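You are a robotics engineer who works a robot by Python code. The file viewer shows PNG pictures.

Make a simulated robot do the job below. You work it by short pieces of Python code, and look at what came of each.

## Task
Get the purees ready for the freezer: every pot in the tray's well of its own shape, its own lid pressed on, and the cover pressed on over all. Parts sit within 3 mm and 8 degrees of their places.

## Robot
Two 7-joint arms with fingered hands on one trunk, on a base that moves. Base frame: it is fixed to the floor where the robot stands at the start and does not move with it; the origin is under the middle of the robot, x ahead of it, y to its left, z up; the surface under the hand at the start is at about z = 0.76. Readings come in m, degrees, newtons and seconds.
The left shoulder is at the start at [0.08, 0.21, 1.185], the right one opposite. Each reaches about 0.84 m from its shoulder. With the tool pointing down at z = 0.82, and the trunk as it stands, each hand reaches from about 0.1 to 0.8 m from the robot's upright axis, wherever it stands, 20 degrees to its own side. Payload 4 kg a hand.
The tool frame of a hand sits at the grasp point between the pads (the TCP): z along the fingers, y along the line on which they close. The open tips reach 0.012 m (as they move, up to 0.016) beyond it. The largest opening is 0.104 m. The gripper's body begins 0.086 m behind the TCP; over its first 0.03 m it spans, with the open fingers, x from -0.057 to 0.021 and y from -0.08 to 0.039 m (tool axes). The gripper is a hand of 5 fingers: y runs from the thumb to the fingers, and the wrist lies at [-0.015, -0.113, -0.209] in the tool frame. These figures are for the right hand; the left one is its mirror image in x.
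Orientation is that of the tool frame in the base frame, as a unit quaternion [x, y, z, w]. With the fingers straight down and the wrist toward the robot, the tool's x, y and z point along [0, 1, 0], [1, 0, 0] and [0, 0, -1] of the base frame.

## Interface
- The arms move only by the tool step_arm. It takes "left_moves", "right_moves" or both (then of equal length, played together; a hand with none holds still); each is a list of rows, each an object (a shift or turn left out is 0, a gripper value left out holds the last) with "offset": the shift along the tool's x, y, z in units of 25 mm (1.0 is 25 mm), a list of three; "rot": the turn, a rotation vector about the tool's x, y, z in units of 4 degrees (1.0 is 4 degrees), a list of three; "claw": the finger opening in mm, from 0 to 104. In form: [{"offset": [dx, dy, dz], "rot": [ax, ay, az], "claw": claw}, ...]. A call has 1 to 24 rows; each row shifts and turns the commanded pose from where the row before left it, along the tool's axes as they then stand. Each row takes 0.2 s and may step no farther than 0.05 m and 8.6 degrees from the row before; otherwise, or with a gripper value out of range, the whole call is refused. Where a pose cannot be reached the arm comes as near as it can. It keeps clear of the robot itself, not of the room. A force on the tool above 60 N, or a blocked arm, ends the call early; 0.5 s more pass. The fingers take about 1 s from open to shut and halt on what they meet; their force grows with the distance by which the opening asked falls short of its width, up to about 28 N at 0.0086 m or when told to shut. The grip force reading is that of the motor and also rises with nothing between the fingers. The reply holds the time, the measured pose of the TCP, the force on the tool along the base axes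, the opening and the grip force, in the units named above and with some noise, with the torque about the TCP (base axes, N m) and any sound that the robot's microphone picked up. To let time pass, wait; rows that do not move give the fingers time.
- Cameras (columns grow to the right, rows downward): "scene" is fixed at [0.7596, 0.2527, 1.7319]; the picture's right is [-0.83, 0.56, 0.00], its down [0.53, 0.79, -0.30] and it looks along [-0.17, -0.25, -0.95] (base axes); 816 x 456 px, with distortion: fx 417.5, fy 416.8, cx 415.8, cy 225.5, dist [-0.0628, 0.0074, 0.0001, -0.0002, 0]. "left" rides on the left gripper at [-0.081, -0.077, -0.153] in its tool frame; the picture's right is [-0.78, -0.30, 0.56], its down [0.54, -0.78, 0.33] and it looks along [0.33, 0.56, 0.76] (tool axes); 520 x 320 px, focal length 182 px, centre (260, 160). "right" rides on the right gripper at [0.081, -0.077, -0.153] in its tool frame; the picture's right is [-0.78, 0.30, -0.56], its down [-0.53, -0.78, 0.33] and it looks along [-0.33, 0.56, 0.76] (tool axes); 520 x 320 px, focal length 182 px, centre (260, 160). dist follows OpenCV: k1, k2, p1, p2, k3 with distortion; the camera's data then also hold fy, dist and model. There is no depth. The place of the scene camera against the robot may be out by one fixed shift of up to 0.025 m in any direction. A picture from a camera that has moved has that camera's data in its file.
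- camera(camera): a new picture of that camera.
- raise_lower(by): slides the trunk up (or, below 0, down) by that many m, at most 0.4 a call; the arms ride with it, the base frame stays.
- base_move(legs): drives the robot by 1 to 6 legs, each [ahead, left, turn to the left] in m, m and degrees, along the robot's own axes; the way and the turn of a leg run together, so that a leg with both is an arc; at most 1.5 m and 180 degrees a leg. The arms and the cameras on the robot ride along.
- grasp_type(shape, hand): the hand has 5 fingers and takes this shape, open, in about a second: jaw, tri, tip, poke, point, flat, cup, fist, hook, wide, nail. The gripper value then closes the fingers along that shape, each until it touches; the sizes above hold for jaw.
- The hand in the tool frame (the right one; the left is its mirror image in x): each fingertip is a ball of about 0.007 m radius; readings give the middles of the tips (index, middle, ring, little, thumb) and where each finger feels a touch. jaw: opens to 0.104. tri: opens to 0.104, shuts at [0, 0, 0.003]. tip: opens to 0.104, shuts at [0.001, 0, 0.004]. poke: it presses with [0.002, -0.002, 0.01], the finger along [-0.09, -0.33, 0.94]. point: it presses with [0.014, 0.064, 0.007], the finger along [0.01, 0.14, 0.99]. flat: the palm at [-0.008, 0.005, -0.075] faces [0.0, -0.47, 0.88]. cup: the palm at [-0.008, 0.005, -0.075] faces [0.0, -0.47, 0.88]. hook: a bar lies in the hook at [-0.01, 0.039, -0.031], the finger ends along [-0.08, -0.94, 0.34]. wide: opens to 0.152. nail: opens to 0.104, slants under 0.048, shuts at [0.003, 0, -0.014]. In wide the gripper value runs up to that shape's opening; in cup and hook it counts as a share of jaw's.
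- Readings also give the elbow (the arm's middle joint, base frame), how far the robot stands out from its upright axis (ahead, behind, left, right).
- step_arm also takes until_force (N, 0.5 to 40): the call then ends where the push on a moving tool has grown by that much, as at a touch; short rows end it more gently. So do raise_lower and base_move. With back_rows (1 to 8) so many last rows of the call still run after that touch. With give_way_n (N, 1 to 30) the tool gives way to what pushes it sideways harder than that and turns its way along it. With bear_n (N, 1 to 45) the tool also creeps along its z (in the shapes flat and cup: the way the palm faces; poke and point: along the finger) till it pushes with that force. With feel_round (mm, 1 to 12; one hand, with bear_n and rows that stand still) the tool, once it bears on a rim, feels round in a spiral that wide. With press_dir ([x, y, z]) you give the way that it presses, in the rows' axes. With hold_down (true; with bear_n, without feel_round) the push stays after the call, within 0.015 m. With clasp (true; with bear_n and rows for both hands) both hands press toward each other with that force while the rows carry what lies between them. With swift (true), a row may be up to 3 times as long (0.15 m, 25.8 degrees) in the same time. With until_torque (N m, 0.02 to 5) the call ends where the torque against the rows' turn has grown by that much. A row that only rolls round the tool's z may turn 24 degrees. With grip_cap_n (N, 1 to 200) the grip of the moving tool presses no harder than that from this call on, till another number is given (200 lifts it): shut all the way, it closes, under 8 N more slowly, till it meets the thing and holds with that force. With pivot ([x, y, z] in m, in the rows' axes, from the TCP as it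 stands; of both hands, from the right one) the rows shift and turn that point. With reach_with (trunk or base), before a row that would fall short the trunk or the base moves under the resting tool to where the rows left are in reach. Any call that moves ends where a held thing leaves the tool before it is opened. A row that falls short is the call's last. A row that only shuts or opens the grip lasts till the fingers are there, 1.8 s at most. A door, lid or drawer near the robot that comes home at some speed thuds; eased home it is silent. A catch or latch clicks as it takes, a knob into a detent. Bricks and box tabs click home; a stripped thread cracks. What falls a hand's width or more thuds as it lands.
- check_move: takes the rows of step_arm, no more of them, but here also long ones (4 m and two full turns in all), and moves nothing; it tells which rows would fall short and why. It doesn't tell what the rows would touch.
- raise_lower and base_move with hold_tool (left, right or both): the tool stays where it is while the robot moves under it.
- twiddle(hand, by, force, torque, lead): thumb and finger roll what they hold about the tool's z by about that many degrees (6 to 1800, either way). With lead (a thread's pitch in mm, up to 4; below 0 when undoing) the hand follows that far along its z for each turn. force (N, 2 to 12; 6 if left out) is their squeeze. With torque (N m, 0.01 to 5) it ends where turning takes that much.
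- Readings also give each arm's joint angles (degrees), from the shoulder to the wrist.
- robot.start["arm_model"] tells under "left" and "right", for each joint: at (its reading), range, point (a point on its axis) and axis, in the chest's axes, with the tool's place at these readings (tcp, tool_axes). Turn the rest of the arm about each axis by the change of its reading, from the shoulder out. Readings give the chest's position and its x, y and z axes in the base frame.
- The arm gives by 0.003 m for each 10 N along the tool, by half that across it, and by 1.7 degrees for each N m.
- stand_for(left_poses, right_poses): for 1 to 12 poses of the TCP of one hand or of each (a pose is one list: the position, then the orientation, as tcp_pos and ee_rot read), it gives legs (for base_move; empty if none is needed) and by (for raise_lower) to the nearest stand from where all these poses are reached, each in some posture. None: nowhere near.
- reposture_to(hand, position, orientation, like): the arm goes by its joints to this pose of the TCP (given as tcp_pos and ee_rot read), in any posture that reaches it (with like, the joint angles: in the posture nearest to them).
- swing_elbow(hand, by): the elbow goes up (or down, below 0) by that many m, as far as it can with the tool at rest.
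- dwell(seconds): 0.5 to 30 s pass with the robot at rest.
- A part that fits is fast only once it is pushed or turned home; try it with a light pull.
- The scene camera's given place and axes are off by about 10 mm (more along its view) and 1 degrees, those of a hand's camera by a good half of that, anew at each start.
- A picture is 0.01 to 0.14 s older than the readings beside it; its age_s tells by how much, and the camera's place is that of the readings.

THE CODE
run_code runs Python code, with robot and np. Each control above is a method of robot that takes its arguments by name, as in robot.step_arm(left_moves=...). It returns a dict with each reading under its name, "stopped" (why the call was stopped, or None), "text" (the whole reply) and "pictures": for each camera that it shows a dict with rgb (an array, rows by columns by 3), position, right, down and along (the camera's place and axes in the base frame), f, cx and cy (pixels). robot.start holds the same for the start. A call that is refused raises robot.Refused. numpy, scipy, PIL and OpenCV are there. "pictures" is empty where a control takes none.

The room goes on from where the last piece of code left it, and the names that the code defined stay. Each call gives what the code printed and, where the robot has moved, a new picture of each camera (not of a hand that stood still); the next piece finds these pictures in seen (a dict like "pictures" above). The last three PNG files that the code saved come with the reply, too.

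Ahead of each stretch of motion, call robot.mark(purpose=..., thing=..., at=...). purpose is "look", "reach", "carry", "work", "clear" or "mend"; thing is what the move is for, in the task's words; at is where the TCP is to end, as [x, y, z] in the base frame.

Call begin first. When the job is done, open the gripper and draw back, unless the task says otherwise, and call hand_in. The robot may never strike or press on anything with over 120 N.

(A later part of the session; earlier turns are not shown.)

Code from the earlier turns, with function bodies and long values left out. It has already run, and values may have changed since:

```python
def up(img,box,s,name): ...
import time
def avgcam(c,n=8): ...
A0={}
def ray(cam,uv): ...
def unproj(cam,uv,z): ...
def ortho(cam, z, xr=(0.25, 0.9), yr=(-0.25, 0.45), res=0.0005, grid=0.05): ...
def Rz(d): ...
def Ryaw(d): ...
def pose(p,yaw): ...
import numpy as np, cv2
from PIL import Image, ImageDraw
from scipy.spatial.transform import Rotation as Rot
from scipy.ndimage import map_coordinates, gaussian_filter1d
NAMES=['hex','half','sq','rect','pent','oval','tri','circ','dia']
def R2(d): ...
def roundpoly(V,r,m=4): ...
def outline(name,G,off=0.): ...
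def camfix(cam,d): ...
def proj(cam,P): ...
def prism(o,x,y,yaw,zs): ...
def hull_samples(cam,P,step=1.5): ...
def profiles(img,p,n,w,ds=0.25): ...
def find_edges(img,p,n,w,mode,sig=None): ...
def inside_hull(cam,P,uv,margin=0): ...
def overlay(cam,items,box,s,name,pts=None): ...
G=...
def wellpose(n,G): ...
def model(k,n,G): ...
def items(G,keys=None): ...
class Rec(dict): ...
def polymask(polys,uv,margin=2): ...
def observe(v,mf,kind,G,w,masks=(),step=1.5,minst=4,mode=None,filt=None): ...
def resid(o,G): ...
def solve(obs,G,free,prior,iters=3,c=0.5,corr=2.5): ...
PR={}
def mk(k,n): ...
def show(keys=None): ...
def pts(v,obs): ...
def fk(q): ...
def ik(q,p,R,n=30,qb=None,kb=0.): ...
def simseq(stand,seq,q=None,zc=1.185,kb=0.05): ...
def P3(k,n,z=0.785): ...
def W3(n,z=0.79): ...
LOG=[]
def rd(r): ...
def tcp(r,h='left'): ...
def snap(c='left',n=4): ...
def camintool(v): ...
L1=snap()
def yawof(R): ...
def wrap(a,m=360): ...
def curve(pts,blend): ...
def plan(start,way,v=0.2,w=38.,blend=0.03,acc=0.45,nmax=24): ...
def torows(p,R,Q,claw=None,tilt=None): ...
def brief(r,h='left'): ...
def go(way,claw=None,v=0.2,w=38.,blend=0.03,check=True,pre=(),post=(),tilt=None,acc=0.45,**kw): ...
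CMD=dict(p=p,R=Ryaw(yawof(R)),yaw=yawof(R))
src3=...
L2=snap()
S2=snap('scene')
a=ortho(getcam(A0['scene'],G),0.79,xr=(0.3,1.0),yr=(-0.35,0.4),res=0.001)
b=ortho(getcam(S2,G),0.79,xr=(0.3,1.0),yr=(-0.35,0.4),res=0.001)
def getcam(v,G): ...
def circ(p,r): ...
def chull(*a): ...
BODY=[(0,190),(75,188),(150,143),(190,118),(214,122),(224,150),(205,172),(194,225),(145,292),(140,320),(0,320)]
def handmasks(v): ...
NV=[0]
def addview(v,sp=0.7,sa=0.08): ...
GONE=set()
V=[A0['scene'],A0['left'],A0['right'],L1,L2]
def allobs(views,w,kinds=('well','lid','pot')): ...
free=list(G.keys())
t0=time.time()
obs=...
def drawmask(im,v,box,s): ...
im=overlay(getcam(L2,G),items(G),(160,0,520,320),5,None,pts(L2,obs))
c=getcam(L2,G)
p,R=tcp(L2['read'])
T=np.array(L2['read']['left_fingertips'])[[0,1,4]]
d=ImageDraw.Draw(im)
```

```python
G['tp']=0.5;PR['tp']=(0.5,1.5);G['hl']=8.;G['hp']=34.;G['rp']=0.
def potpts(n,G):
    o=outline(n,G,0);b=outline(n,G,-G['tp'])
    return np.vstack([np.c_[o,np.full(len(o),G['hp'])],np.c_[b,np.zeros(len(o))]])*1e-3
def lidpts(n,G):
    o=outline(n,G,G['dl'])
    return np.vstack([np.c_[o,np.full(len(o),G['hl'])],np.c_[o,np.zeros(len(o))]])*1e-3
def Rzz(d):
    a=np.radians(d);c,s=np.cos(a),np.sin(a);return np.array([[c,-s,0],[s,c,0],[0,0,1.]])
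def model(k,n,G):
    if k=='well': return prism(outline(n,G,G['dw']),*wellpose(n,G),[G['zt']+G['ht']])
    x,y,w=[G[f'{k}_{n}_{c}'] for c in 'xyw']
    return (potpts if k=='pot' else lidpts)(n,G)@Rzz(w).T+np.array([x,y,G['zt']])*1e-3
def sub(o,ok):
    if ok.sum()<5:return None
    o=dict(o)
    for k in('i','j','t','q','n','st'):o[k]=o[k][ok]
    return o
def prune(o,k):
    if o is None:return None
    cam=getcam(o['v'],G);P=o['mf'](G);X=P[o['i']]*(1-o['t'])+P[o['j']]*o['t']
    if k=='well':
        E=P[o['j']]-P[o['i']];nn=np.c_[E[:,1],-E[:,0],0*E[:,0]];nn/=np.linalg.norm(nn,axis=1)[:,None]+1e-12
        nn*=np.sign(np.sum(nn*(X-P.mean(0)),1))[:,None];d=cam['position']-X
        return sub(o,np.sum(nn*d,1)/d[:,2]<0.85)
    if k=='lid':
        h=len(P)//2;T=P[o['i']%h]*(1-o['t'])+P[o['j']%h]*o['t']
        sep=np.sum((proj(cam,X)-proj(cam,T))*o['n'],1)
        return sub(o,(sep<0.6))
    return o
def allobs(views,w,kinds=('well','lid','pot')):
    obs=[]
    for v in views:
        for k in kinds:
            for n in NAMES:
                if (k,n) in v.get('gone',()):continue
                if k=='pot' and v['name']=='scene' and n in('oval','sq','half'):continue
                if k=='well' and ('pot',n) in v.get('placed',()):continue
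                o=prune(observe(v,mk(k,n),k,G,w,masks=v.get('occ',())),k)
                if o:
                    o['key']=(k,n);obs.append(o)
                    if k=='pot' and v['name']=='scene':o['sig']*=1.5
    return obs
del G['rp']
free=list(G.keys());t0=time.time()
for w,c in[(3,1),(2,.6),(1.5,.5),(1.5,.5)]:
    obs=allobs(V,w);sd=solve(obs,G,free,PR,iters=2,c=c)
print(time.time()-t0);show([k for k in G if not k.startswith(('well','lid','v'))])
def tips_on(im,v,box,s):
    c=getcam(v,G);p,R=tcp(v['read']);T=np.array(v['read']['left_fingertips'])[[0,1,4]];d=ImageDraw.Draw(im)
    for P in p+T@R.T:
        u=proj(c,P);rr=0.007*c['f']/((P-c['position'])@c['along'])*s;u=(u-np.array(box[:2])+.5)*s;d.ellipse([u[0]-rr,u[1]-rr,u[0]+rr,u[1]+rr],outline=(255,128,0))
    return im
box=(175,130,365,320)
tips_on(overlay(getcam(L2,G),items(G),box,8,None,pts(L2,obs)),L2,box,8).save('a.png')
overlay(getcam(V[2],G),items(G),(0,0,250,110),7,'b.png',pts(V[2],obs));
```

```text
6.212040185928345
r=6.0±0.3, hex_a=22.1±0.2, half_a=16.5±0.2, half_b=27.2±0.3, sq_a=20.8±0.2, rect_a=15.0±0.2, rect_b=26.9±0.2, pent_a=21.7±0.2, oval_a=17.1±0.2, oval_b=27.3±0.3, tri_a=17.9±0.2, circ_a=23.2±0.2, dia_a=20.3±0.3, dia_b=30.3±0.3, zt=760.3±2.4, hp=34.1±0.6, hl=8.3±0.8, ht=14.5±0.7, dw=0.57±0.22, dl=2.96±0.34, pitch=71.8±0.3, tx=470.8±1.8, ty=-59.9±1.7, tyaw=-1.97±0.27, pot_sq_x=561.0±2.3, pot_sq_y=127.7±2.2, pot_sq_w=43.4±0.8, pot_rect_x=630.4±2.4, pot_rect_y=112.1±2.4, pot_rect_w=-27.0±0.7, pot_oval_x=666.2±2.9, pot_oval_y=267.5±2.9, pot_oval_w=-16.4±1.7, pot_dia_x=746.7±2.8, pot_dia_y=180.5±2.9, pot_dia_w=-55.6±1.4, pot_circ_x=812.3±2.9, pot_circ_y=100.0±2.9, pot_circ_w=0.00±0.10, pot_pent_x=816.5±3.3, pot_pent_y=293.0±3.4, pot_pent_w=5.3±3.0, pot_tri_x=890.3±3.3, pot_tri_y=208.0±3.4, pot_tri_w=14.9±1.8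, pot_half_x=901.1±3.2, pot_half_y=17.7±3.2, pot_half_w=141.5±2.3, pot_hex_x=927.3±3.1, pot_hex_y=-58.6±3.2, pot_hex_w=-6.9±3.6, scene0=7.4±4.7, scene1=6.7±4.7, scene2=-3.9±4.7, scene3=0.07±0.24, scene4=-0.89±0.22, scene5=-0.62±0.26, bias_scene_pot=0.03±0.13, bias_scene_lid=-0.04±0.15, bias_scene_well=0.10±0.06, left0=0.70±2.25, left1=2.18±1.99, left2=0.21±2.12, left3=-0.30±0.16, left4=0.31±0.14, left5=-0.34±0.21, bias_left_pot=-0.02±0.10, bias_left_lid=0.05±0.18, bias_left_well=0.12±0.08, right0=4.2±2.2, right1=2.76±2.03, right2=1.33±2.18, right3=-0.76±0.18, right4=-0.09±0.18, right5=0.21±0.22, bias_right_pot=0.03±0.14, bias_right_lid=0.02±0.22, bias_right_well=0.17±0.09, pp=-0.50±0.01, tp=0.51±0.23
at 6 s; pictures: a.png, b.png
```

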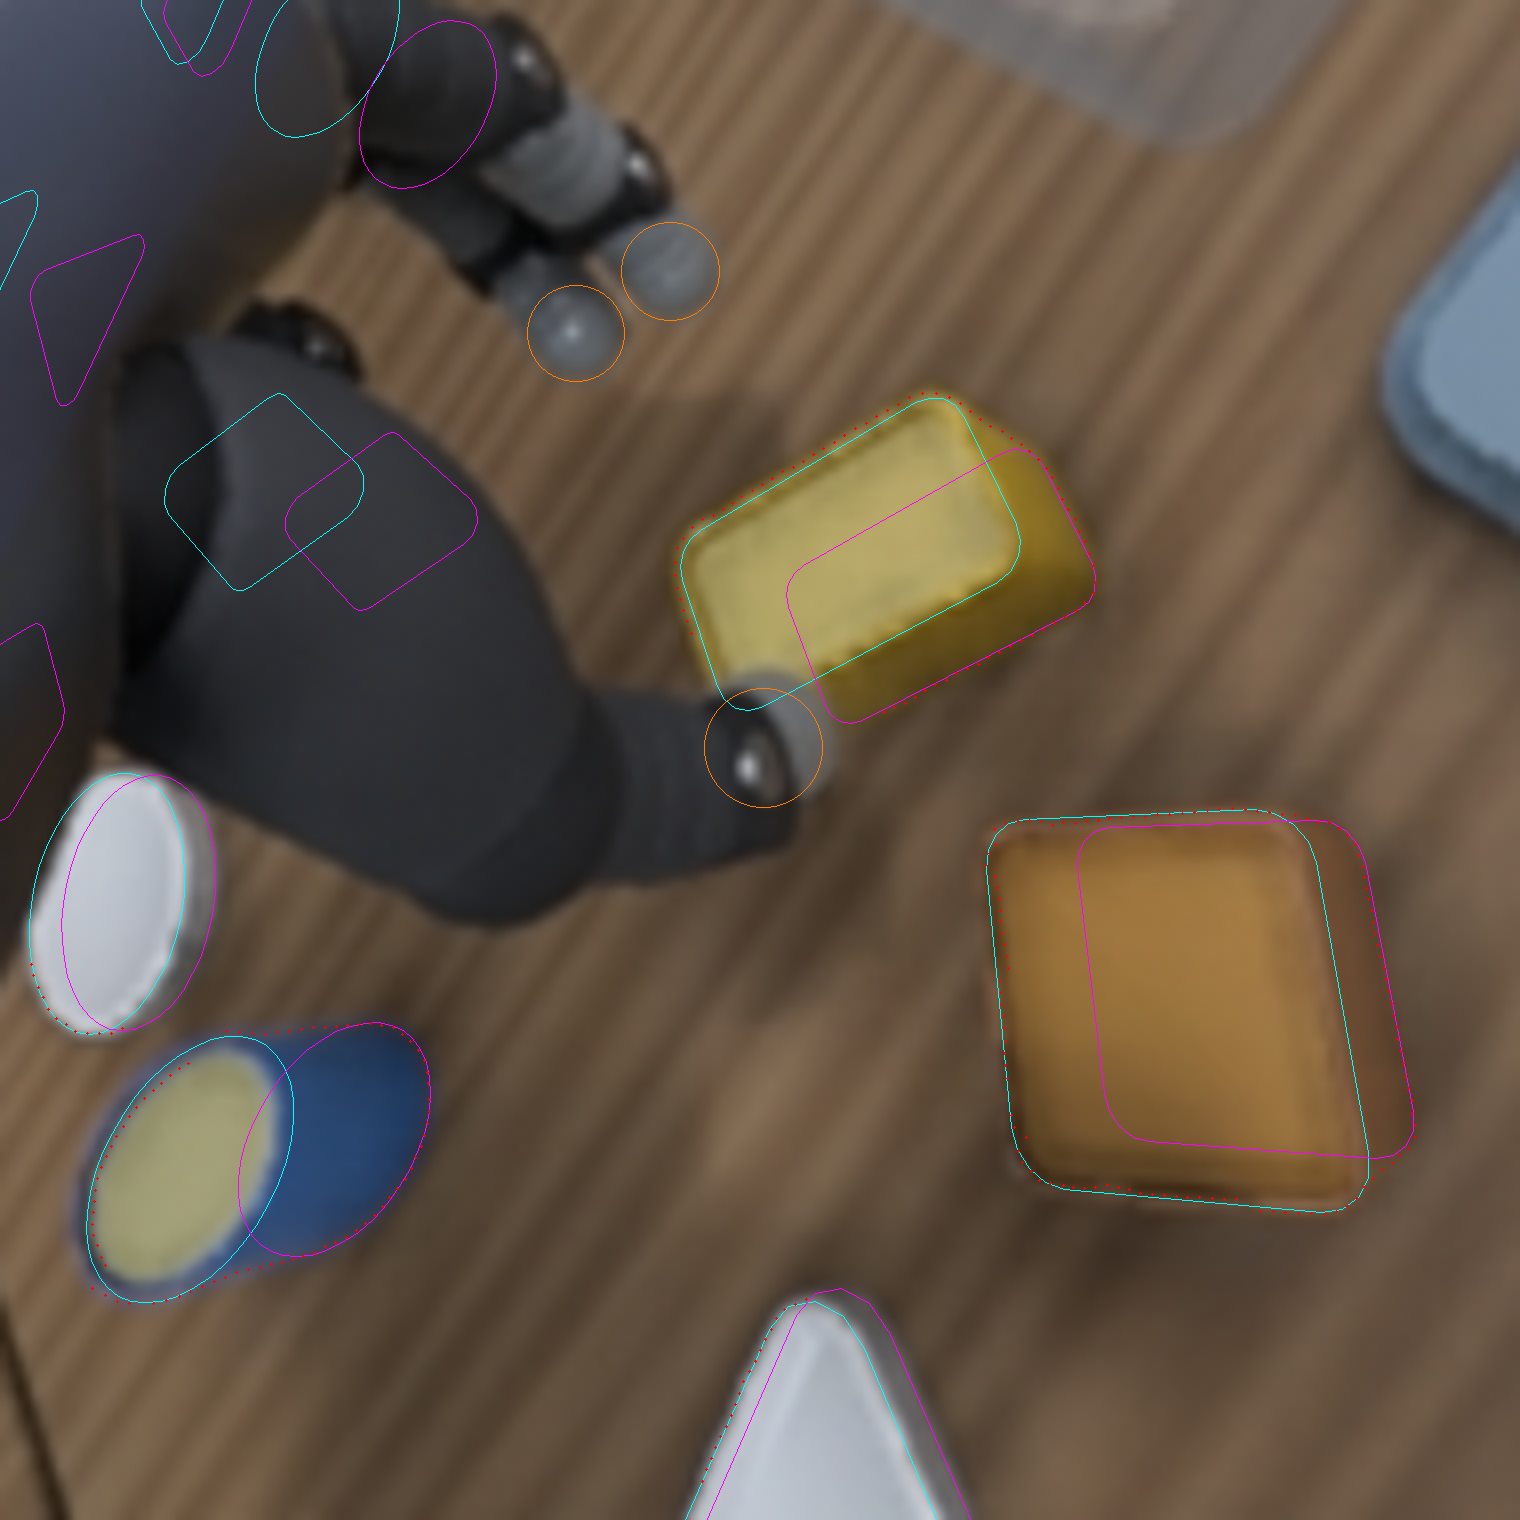

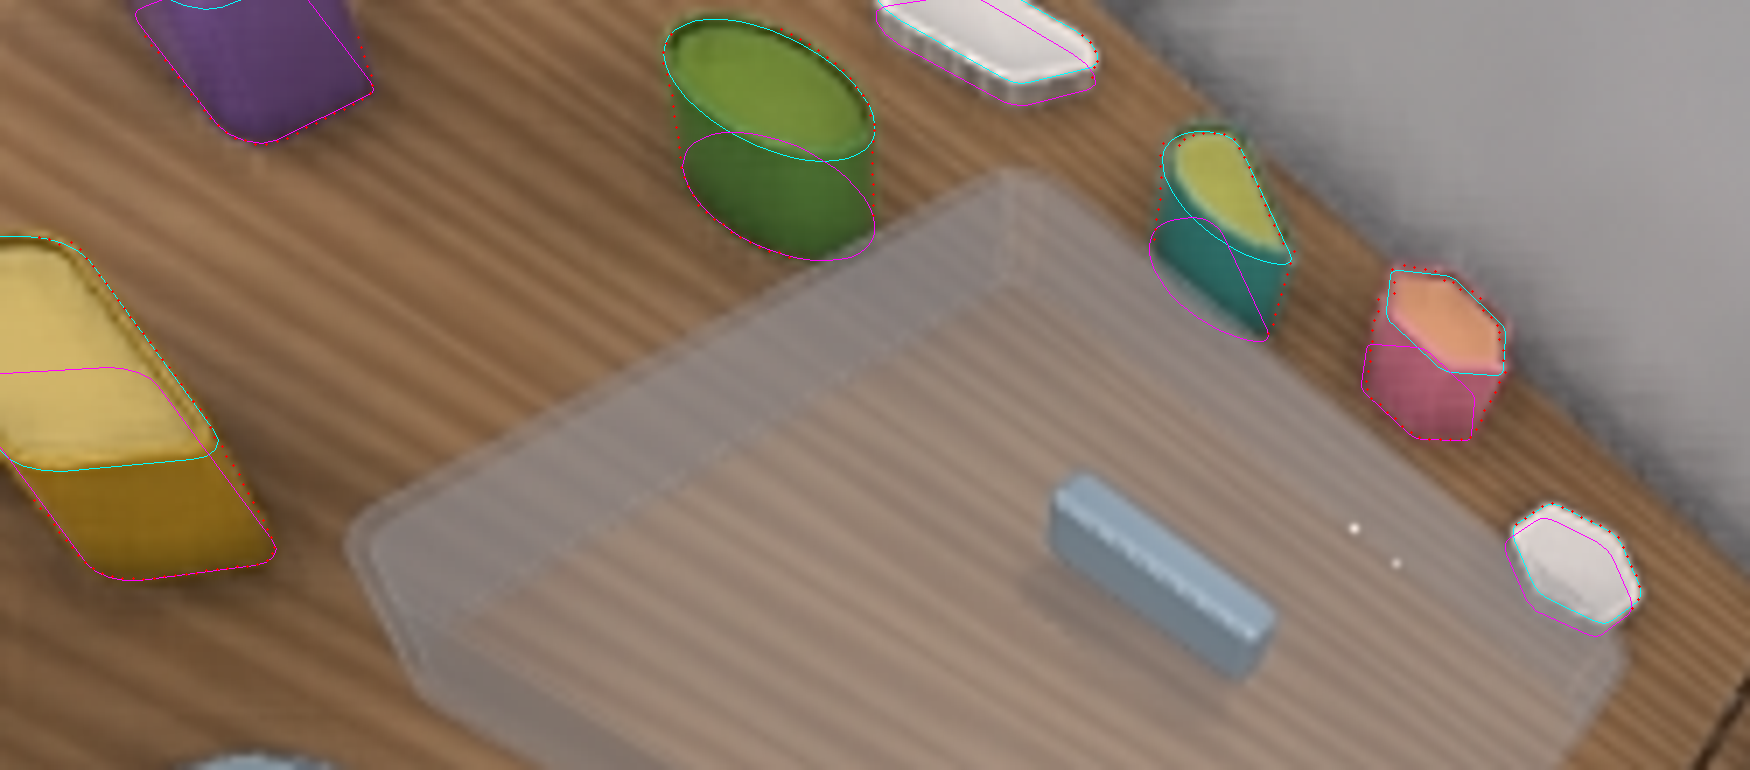

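```python
def tcp_est(v):
    """TCP of a view: from the (corrected) camera pose and the mean mount"""
    d=np.array([G[f"v{v['id']}_{i}"] for i in range(6)]);c=camfix(v,d);M=np.stack([c['right'],c['down'],c['along']],1)
    LV=[u for u in ALLV if u['name']=='left']
    a=np.mean([camintool(u)[0] for u in LV],0);B=Rot.from_matrix([camintool(u)[1] for u in LV]).mean().as_matrix()
    R=M@B.T;return c['position']-R@a,R
ALLV=[A0['left'],L1,L2]
pe,Re=tcp_est(L2);print(pe,yawof(Re),CMD)
tgt=np.array([G['pot_rect_x'],G['pot_rect_y'],791.])/1e3
d=tgt-pe;dy=G['pot_rect_w']-yawof(Re);print(d,dy)
e=np.r_[CMD['p']+d,CMD['yaw']+dy]
r=go([e+[0,0,0.02,0],e],v=0.08,post=[{'claw':0}],grip_cap_n=8)
L3=snap();addview(L3);ALLV.append(L3)
box=(175,110,365,300)
tips_on(overlay(getcam(L3,G),items(G),box,8,None),L3,box,8).save('a.png')
```

```text
[0.63263083 0.112603   0.8389036 ] -27.12948168859349 {'p': array([0.631, 0.113, 0.838]), 'R': array([[ 0.45709793,  0.88941637,  0.        ],
       [ 0.88941637, -0.45709793,  0.        ],
       [ 0.        ,  0.        , -1.        ]]), 'yaw': -27.2, 'chk': {'stopped': None, 'text': 'every row is in reach\nleft fingertips at the last pose, as now bent (base frame): [[0.679, 0.079, 0.835], [0.688, 0.094, 0.834], [0.637, 0.138, 0.893], [0.641, 0.15, 0.9], [0.578, 0.14, 0.836]]', 'every row is in reach': '', 'left fingertips at the last pose, as now bent (base frame)': [[0.679, 0.079, 0.835], [0.688, 0.094, 0.834], [0.637, 0.138, 0.893], [0.641, 0.15, 0.9], [0.578, 0.14, 0.836]], 'pictures': {}}}
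[-0.0021903  -0.00054534 -0.0479036 ] 0.14953358865899702
t 8.8 tcp [631.  112.4 790.4] yaw -27.1 tilt [ 0.41 -0.02] F [0.0, 0.2, 0.3] T [-0.03, -0.01, 0.0] w 0.0252 gf 7.8 stopped None
  tips [[-9.2, 16.8, 3.6], [8.4, 18.2, 4.0], [-0.5, -23.2, 3.6]] q [13.7, -12.0, 12.3, 118.5, 13.3, -71.6, -17.1] elbow [0.2577, 0.2242, 0.8947] chest z 1.1842
  > left_touch: [[-0.0088, 0.0115, 0.0035], [0.0085, 0.0127, 0.0036], -, -, [0.0004, -0.0168, 0.0026]]
  > left joints allow a turn about the tool's z of: [70.0, -90.0]
  reading-cmd [ 2.2 -0.1  0.3] rows 7
at 9 s; pictures: scene, left, a.png
```

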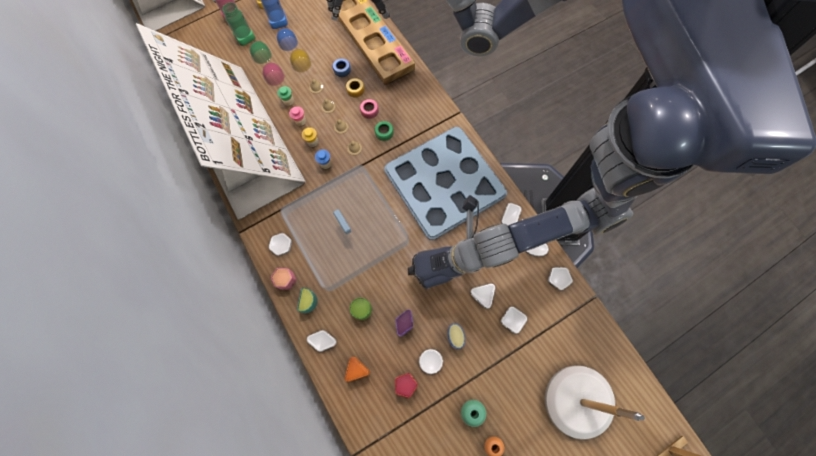

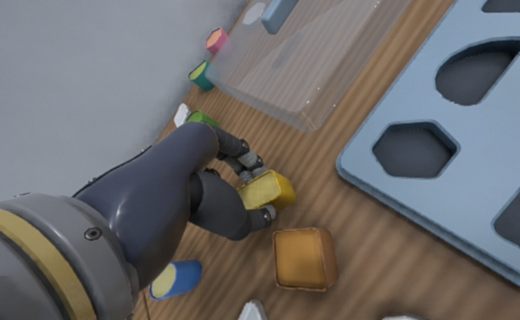

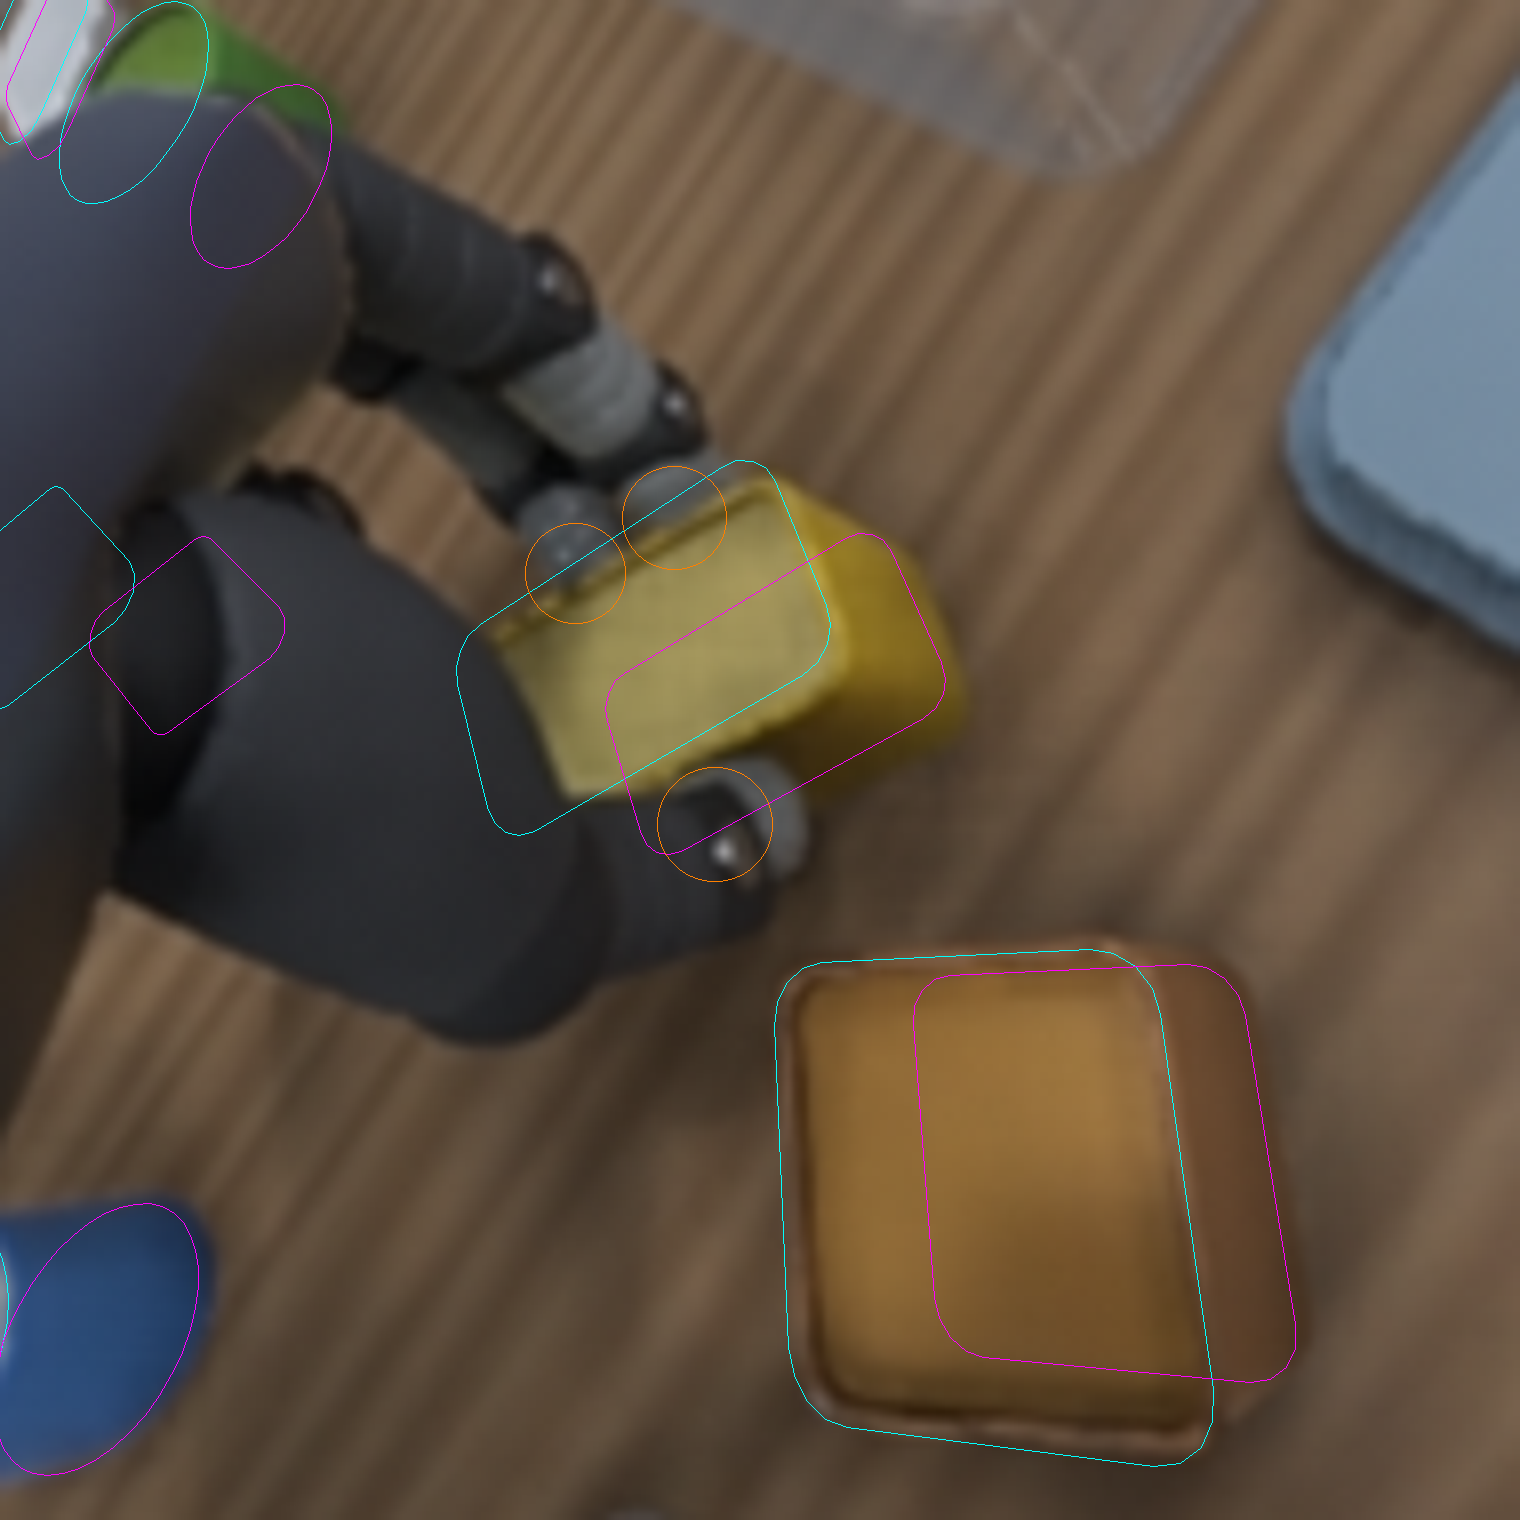

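```python
_find_edges0=find_edges
def find_edges(img,p,n,w,mode,sig=None):
    if not(isinstance(mode,str) and mode=='col'):return _find_edges0(img,p,n,w,mode,sig)
    s,pr=profiles(img,p,n,w+3);r=np.arange(len(p))
    # colour axis: from just inside to just outside, with brightness weighted down
    g=gaussian_filter1d(pr,2.0,axis=1,order=1,mode='nearest')*4
    co=pr[:,s>w+0.5].mean(1)[:,None,:];u=co/np.linalg.norm(co,axis=2,keepdims=True)
    l=(g*u).sum(2,keepdims=True);m=np.sqrt(((g-l*u)**2).sum(2)*2+0.05*l[...,0]**2)
    loc=np.zeros_like(m,bool);loc[:,1:-1]=(m[:,1:-1]>=m[:,:-2])&(m[:,1:-1]>m[:,2:]);loc[:,np.abs(s)>w]=False
    mx=np.where(loc,m,0).max(1,keepdims=True);good=loc&(m>=0.4*mx)&(m>3)
    k=np.clip(len(s)-1-good[:,::-1].argmax(1),12,len(s)-13)
    y0,y1,y2=m[r,k-1],m[r,k],m[r,k+1];den=y0-2*y1+y2
    d=s[k]+0.25*np.clip(np.where(np.abs(den)>1e-9,0.5*(y0-y2)/np.where(den==0,1,den),0),-1,1)
    return d,np.where(good.any(1),y1,0),pr[r,k-8],pr[r,k+8]
L3['gone'].add(('pot','rect'));L3['mask'].append([(203,60),(235,0),(425,0),(312,133),(215,92)])
V=[A0['scene'],A0['left'],A0['right'],L1,L2,L3]
G['hp']=35.5;G['pot_oval_w']=-22
free=list(G.keys());t0=time.time()
for w,c in[(3,1),(2.5,.6),(2,.5),(1.5,.5)]:
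    obs=allobs(V,w);sd=solve(obs,G,free,PR,iters=2,c=c)
print(time.time()-t0);show([k for k in G if not k.startswith(('well','lid'))])
def heldR(G):
    return Rzz(G['h_w'])@Rot.from_rotvec(np.radians([G['h_a'],G['h_b'],0])).as_matrix()
def heldmodel(k,n):
    def f(G):
        P=(potpts if k=='pot' else lidpts)(n,G);c=np.array([0,0,G['hp']-8 if k=='pot' else G['hl']/2])*1e-3
        return (P-c)@heldR(G).T+c+np.array([G['h_x'],G['h_y'],G['h_z']])*1e-3
    return f
def fitheld(v,k,n,init,sz=0.3,st=0.3,ws=(5,3,2,1.5,1.5),sxy=5,sw=8):
    for c,x in zip('xyzwab',init):G['h_'+c]=float(x)
    pr={'h_x':(init[0],sxy),'h_y':(init[1],sxy),'h_z':(init[2],sz),'h_w':(init[3],sw),'h_a':(init[4],st),'h_b':(init[5],st)}
    vv=dict(v);vv['mask']=v['thumb'];mf=heldmodel(k,n)
    for w in ws:
        o=observe(vv,mf,k,G,w,step=1.)
        if k=='lid':o=prune(o,k)
        s=solve([o],G,list(pr),pr,iters=3,c=max(0.5,w/3))
    r=resid(o,G);out=[G['h_'+c] for c in 'xyzwab']
    print('held',np.round(out,1),'sd',np.round(list(s.values()),2),'n',len(r),'medres %.2f'%np.median(np.abs(r)))
    return np.array(out),o
def helditems(k,n):
    P=heldmodel(k,n)(G);return [(P[:len(P)//2],(0,255,255)),(P[len(P)//2:],(255,0,255))]
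h3,o=fitheld(L3,'pot','rect',[G['pot_rect_x']-2,G['pot_rect_y']+1,G['zt'],G['pot_rect_w']-3,0,0])
box=(175,110,365,300)
tips_on(overlay(getcam(L3,G),items(G,[('pot','sq'),('pot','oval')])+helditems('pot','rect'),box,8,None,np.vstack([o['q'],pts(L3,obs)])),L3,box,8).save('a.png')
pe,Re=tcp_est(L3);print(pe,yawof(Re),Re.T@(h3[:3]/1e3-pe))
print(L3['read']['left_touch'])
```

```text
6.89355731010437
r=6.2±0.2, hex_a=22.4±0.2, half_a=16.7±0.2, half_b=27.5±0.2, sq_a=21.1±0.2, rect_a=15.3±0.2, rect_b=27.2±0.2, pent_a=22.0±0.2, oval_a=17.4±0.2, oval_b=27.7±0.3, tri_a=18.1±0.2, circ_a=23.4±0.2, dia_a=20.5±0.2, dia_b=30.6±0.3, zt=759.4±2.3, hp=35.1±0.5, hl=8.8±0.7, ht=15.3±0.7, dw=0.39±0.18, dl=2.69±0.33, pitch=72.1±0.2, tx=470.7±1.7, ty=-59.8±1.7, tyaw=-1.98±0.26, pot_sq_x=561.0±2.1, pot_sq_y=128.3±2.0, pot_sq_w=43.7±0.6, pot_rect_x=630.9±2.2, pot_rect_y=112.6±2.2, pot_rect_w=-26.9±0.7, pot_oval_x=667.3±2.7, pot_oval_y=269.3±2.6, pot_oval_w=-17.6±1.4, pot_dia_x=748.3±2.6, pot_dia_y=182.1±2.7, pot_dia_w=-56.2±1.5, pot_circ_x=813.4±2.5, pot_circ_y=100.9±2.7, pot_circ_w=0.00±0.10, pot_pent_x=817.3±3.0, pot_pent_y=294.0±3.1, pot_pent_w=4.8±3.0, pot_tri_x=891.1±2.9, pot_tri_y=209.0±3.2, pot_tri_w=15.0±1.9, pot_half_x=902.1±2.7, pot_half_y=18.2±3.0, pot_half_w=143.1±2.1, pot_hex_x=928.7±2.7, pot_hex_y=-58.4±3.0, pot_hex_w=-6.1±3.4, scene0=7.1±4.7, scene1=9.2±4.6, scene2=-6.9±4.1, scene3=0.18±0.24, scene4=-0.88±0.22, scene5=-0.63±0.25, bias_scene_pot=0.01±0.13, bias_scene_lid=-0.02±0.15, bias_scene_well=0.10±0.06, left0=-0.44±2.07, left1=2.72±1.95, left2=-0.66±2.10, left3=-0.25±0.15, left4=0.30±0.13, left5=-0.39±0.20, bias_left_pot=-0.02±0.09, bias_left_lid=0.10±0.18, bias_left_well=0.11±0.07, right0=5.0±2.1, right1=2.00±1.94, right2=0.60±2.16, right3=-0.84±0.18, right4=-0.11±0.18, right5=0.15±0.21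, bias_right_pot=-0.00±0.12, bias_right_lid=0.01±0.21, bias_right_well=0.17±0.07, pp=-0.50±0.01, v0_0=0.14±0.60, v0_1=0.00±0.63, v0_2=0.16±0.58, v0_3=0.03±0.06, v0_4=0.02±0.06, v0_5=0.01±0.06, v1_0=0.01±0.56, v1_1=-0.06±0.59, v1_2=-0.24±0.57, v1_3=-0.00±0.07, v1_4=0.05±0.06, v1_5=-0.00±0.06, v2_0=1.04±0.43, v2_1=-0.14±0.46, v2_2=0.73±0.44, v2_3=-0.03±0.06, v2_4=-0.02±0.06, v2_5=-0.00±0.05, tp=0.72±0.19, v3_0=-1.19±0.45, v3_1=0.25±0.47, v3_2=-0.65±0.49, v3_3=0.00±0.06, v3_4=-0.05±0.06, v3_5=-0.01±0.05
held [ 6.287e+02  1.140e+02  7.594e+02 -3.030e+01 -0.000e+00  1.000e-01] sd [0.31 0.22 0.3  1.03 0.29 0.29] n 98 medres 0.26
[0.63016247 0.1120064  0.79025716] -27.131603847252254 [ 0.00110576 -0.00198081  0.03083281]
[[-0.0088, 0.0115, 0.0035], [0.0085, 0.0127, 0.0036], None, None, [0.0004, -0.0168, 0.0026]]
at 9 s; pictures: a.png
```

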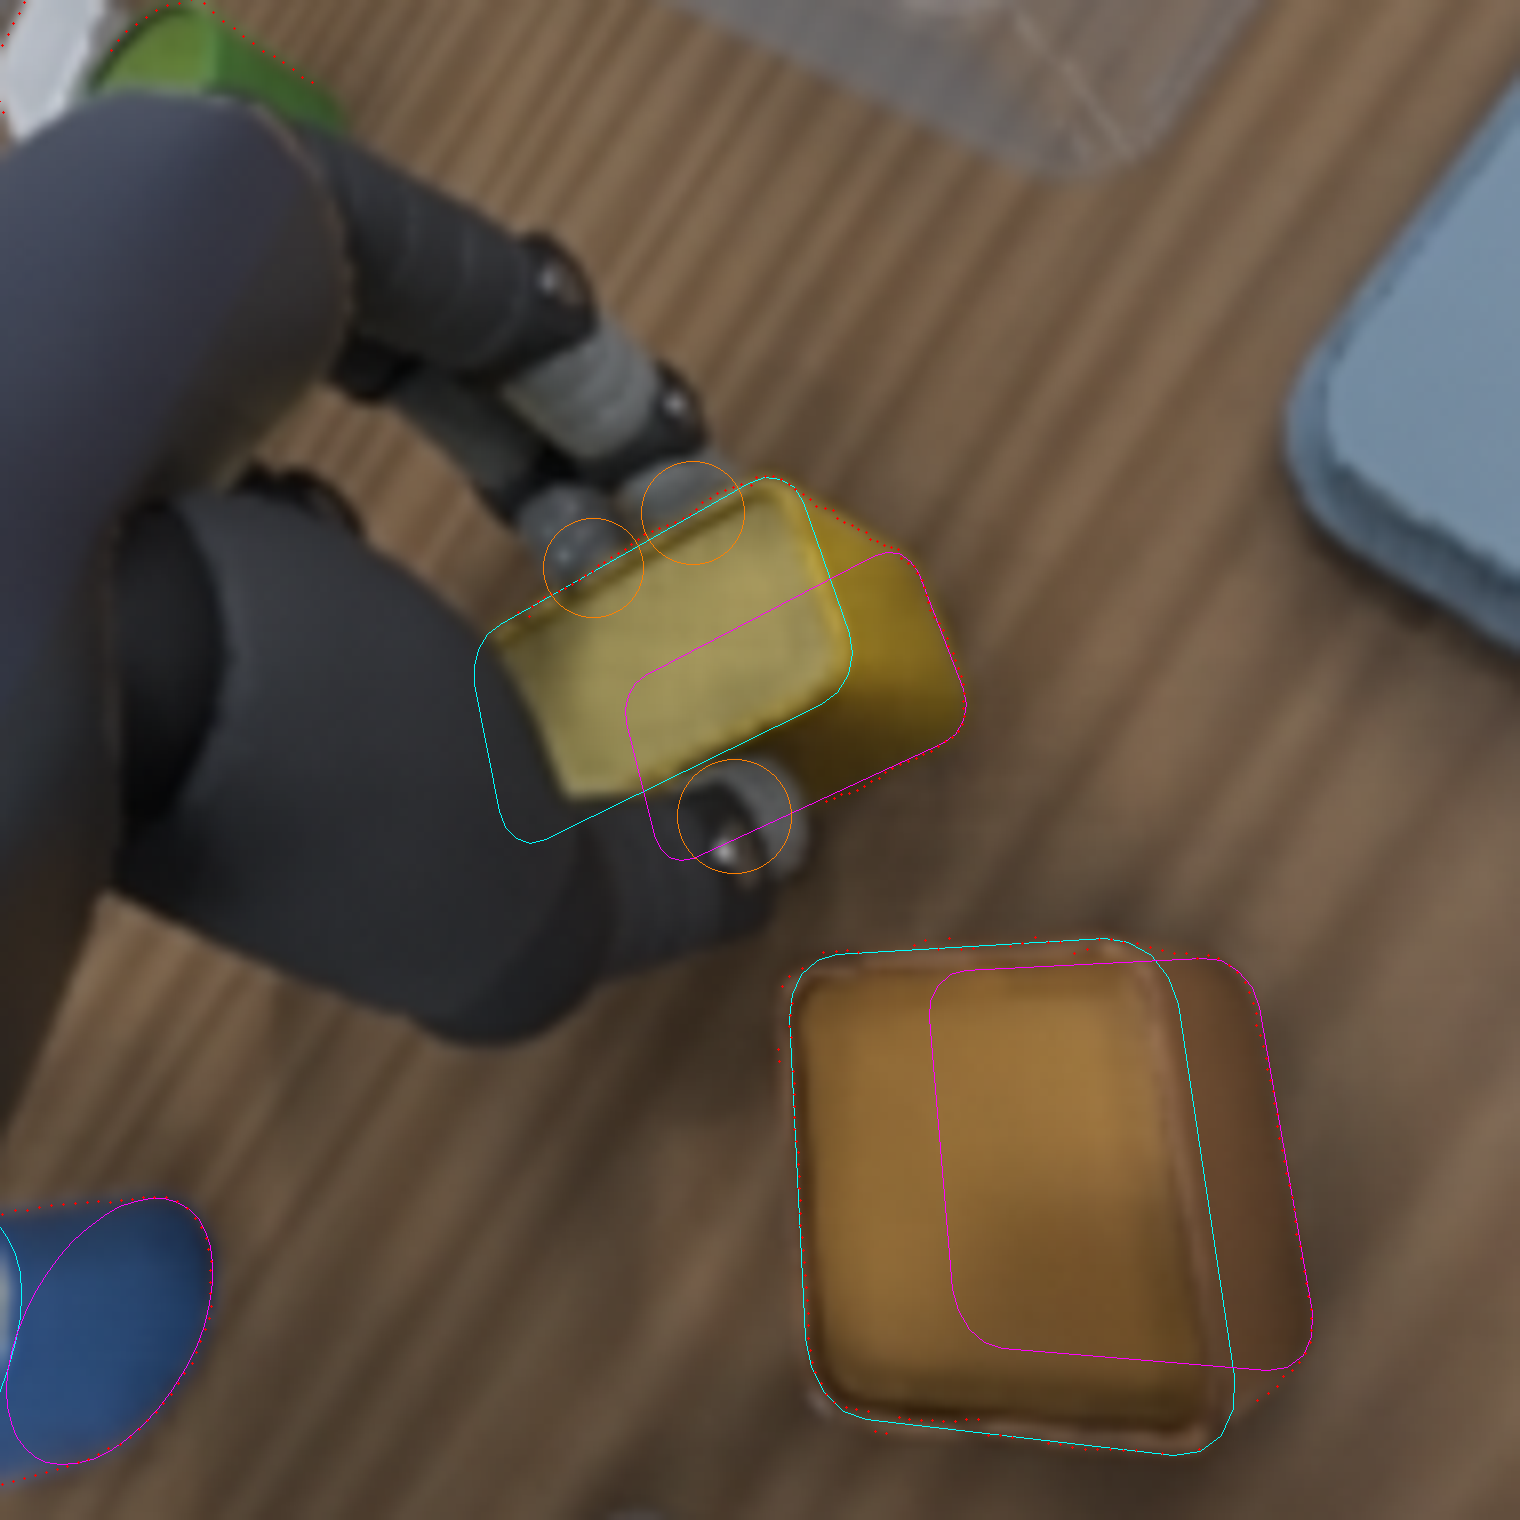

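```python
for v in ALLV:print(np.round(camintool(v)[0]*1e3,1),np.round(tcp_est(v)[0]*1e3-np.array(v['read']['left_tcp_pos'])*1e3,1))
def inhand(v,h):
    pe,Re=tcp_est(v);return dict(p=Re.T@(np.array(h[:3])/1e3-pe),w=h[3]-yawof(Re))
IH=inhand(L3,h3)
def tcp_for(x,y,z,w,IH):
    yaw=w-IH['w'];return np.r_[np.array([x,y,z])/1e3-Ryaw(yaw)@IH['p'],yaw]
def cmdoff(v):
    pe,Re=tcp_est(v);return np.r_[CMD['p']-pe,wrap(CMD['yaw']-yawof(Re))]
off=cmdoff(L3);print(off)
x,y,w=wellpose('rect',G)
e=tcp_for(x,y,786,w,IH)+off;s=np.r_[CMD['p'],CMD['yaw']];print(e)
robot.mark(purpose='carry',thing='rectangular pot',at=[float(e[0]),float(e[1]),0.795])
r=go([[s[0],s[1],0.85,s[3]],[e[0],e[1],0.85,e[3]],e],v=0.16,blend=0.035)
L4=snap();addview(L4,sp=1.1);ALLV.append(L4)
box=(175,60,420,320)
tips_on(overlay(getcam(L4,G),items(G),box,6,None),L4,box,6).save('a.png')
```

```text
[ -82.3  -77.5 -154.3] [-0.7 -0.1 -0.2]
[ -81.8  -75.8 -154. ] [ 0.8  0.2 -0.1]
[ -81.6  -76.7 -155.5] [ 0.7 -0.1  0.4]
[ -83.9  -77.4 -152.9] [-0.8 -0.4 -0.1]
[-0.00135277  0.00044826 -0.00016076  0.08113744]
[0.47374253 0.01162585 0.81667205 1.30120151]
t 11.4 tcp [474.3  10.2 817.2] yaw 1.5 tilt [0.16 0.  ] F [-0.5, 0.4, -0.5] T [-0.05, 0.02, 0.01] w 0.025 gf 7.6 stopped None
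  tips [[-9.2, 16.8, 3.6], [8.6, 18.3, 2.2], [-0.5, -23.2, 3.6]] q [-8.6, -17.0, -31.9, 125.7, -44.7, -96.6, 63.7] elbow [0.2672, 0.2823, 0.9016] chest z 1.1843
  > left_touch: [[-0.0089, 0.0122, 0.0037], [0.0092, 0.013, 0.0031], -, -, [0.0014, -0.0169, 0.0025]]
  > left joints allow a turn about the tool's z of: [120.0, -20.0]
  reading-cmd [ 0.6 -1.4  0.5] rows 11
at 11 s; pictures: scene, left, a.png
```

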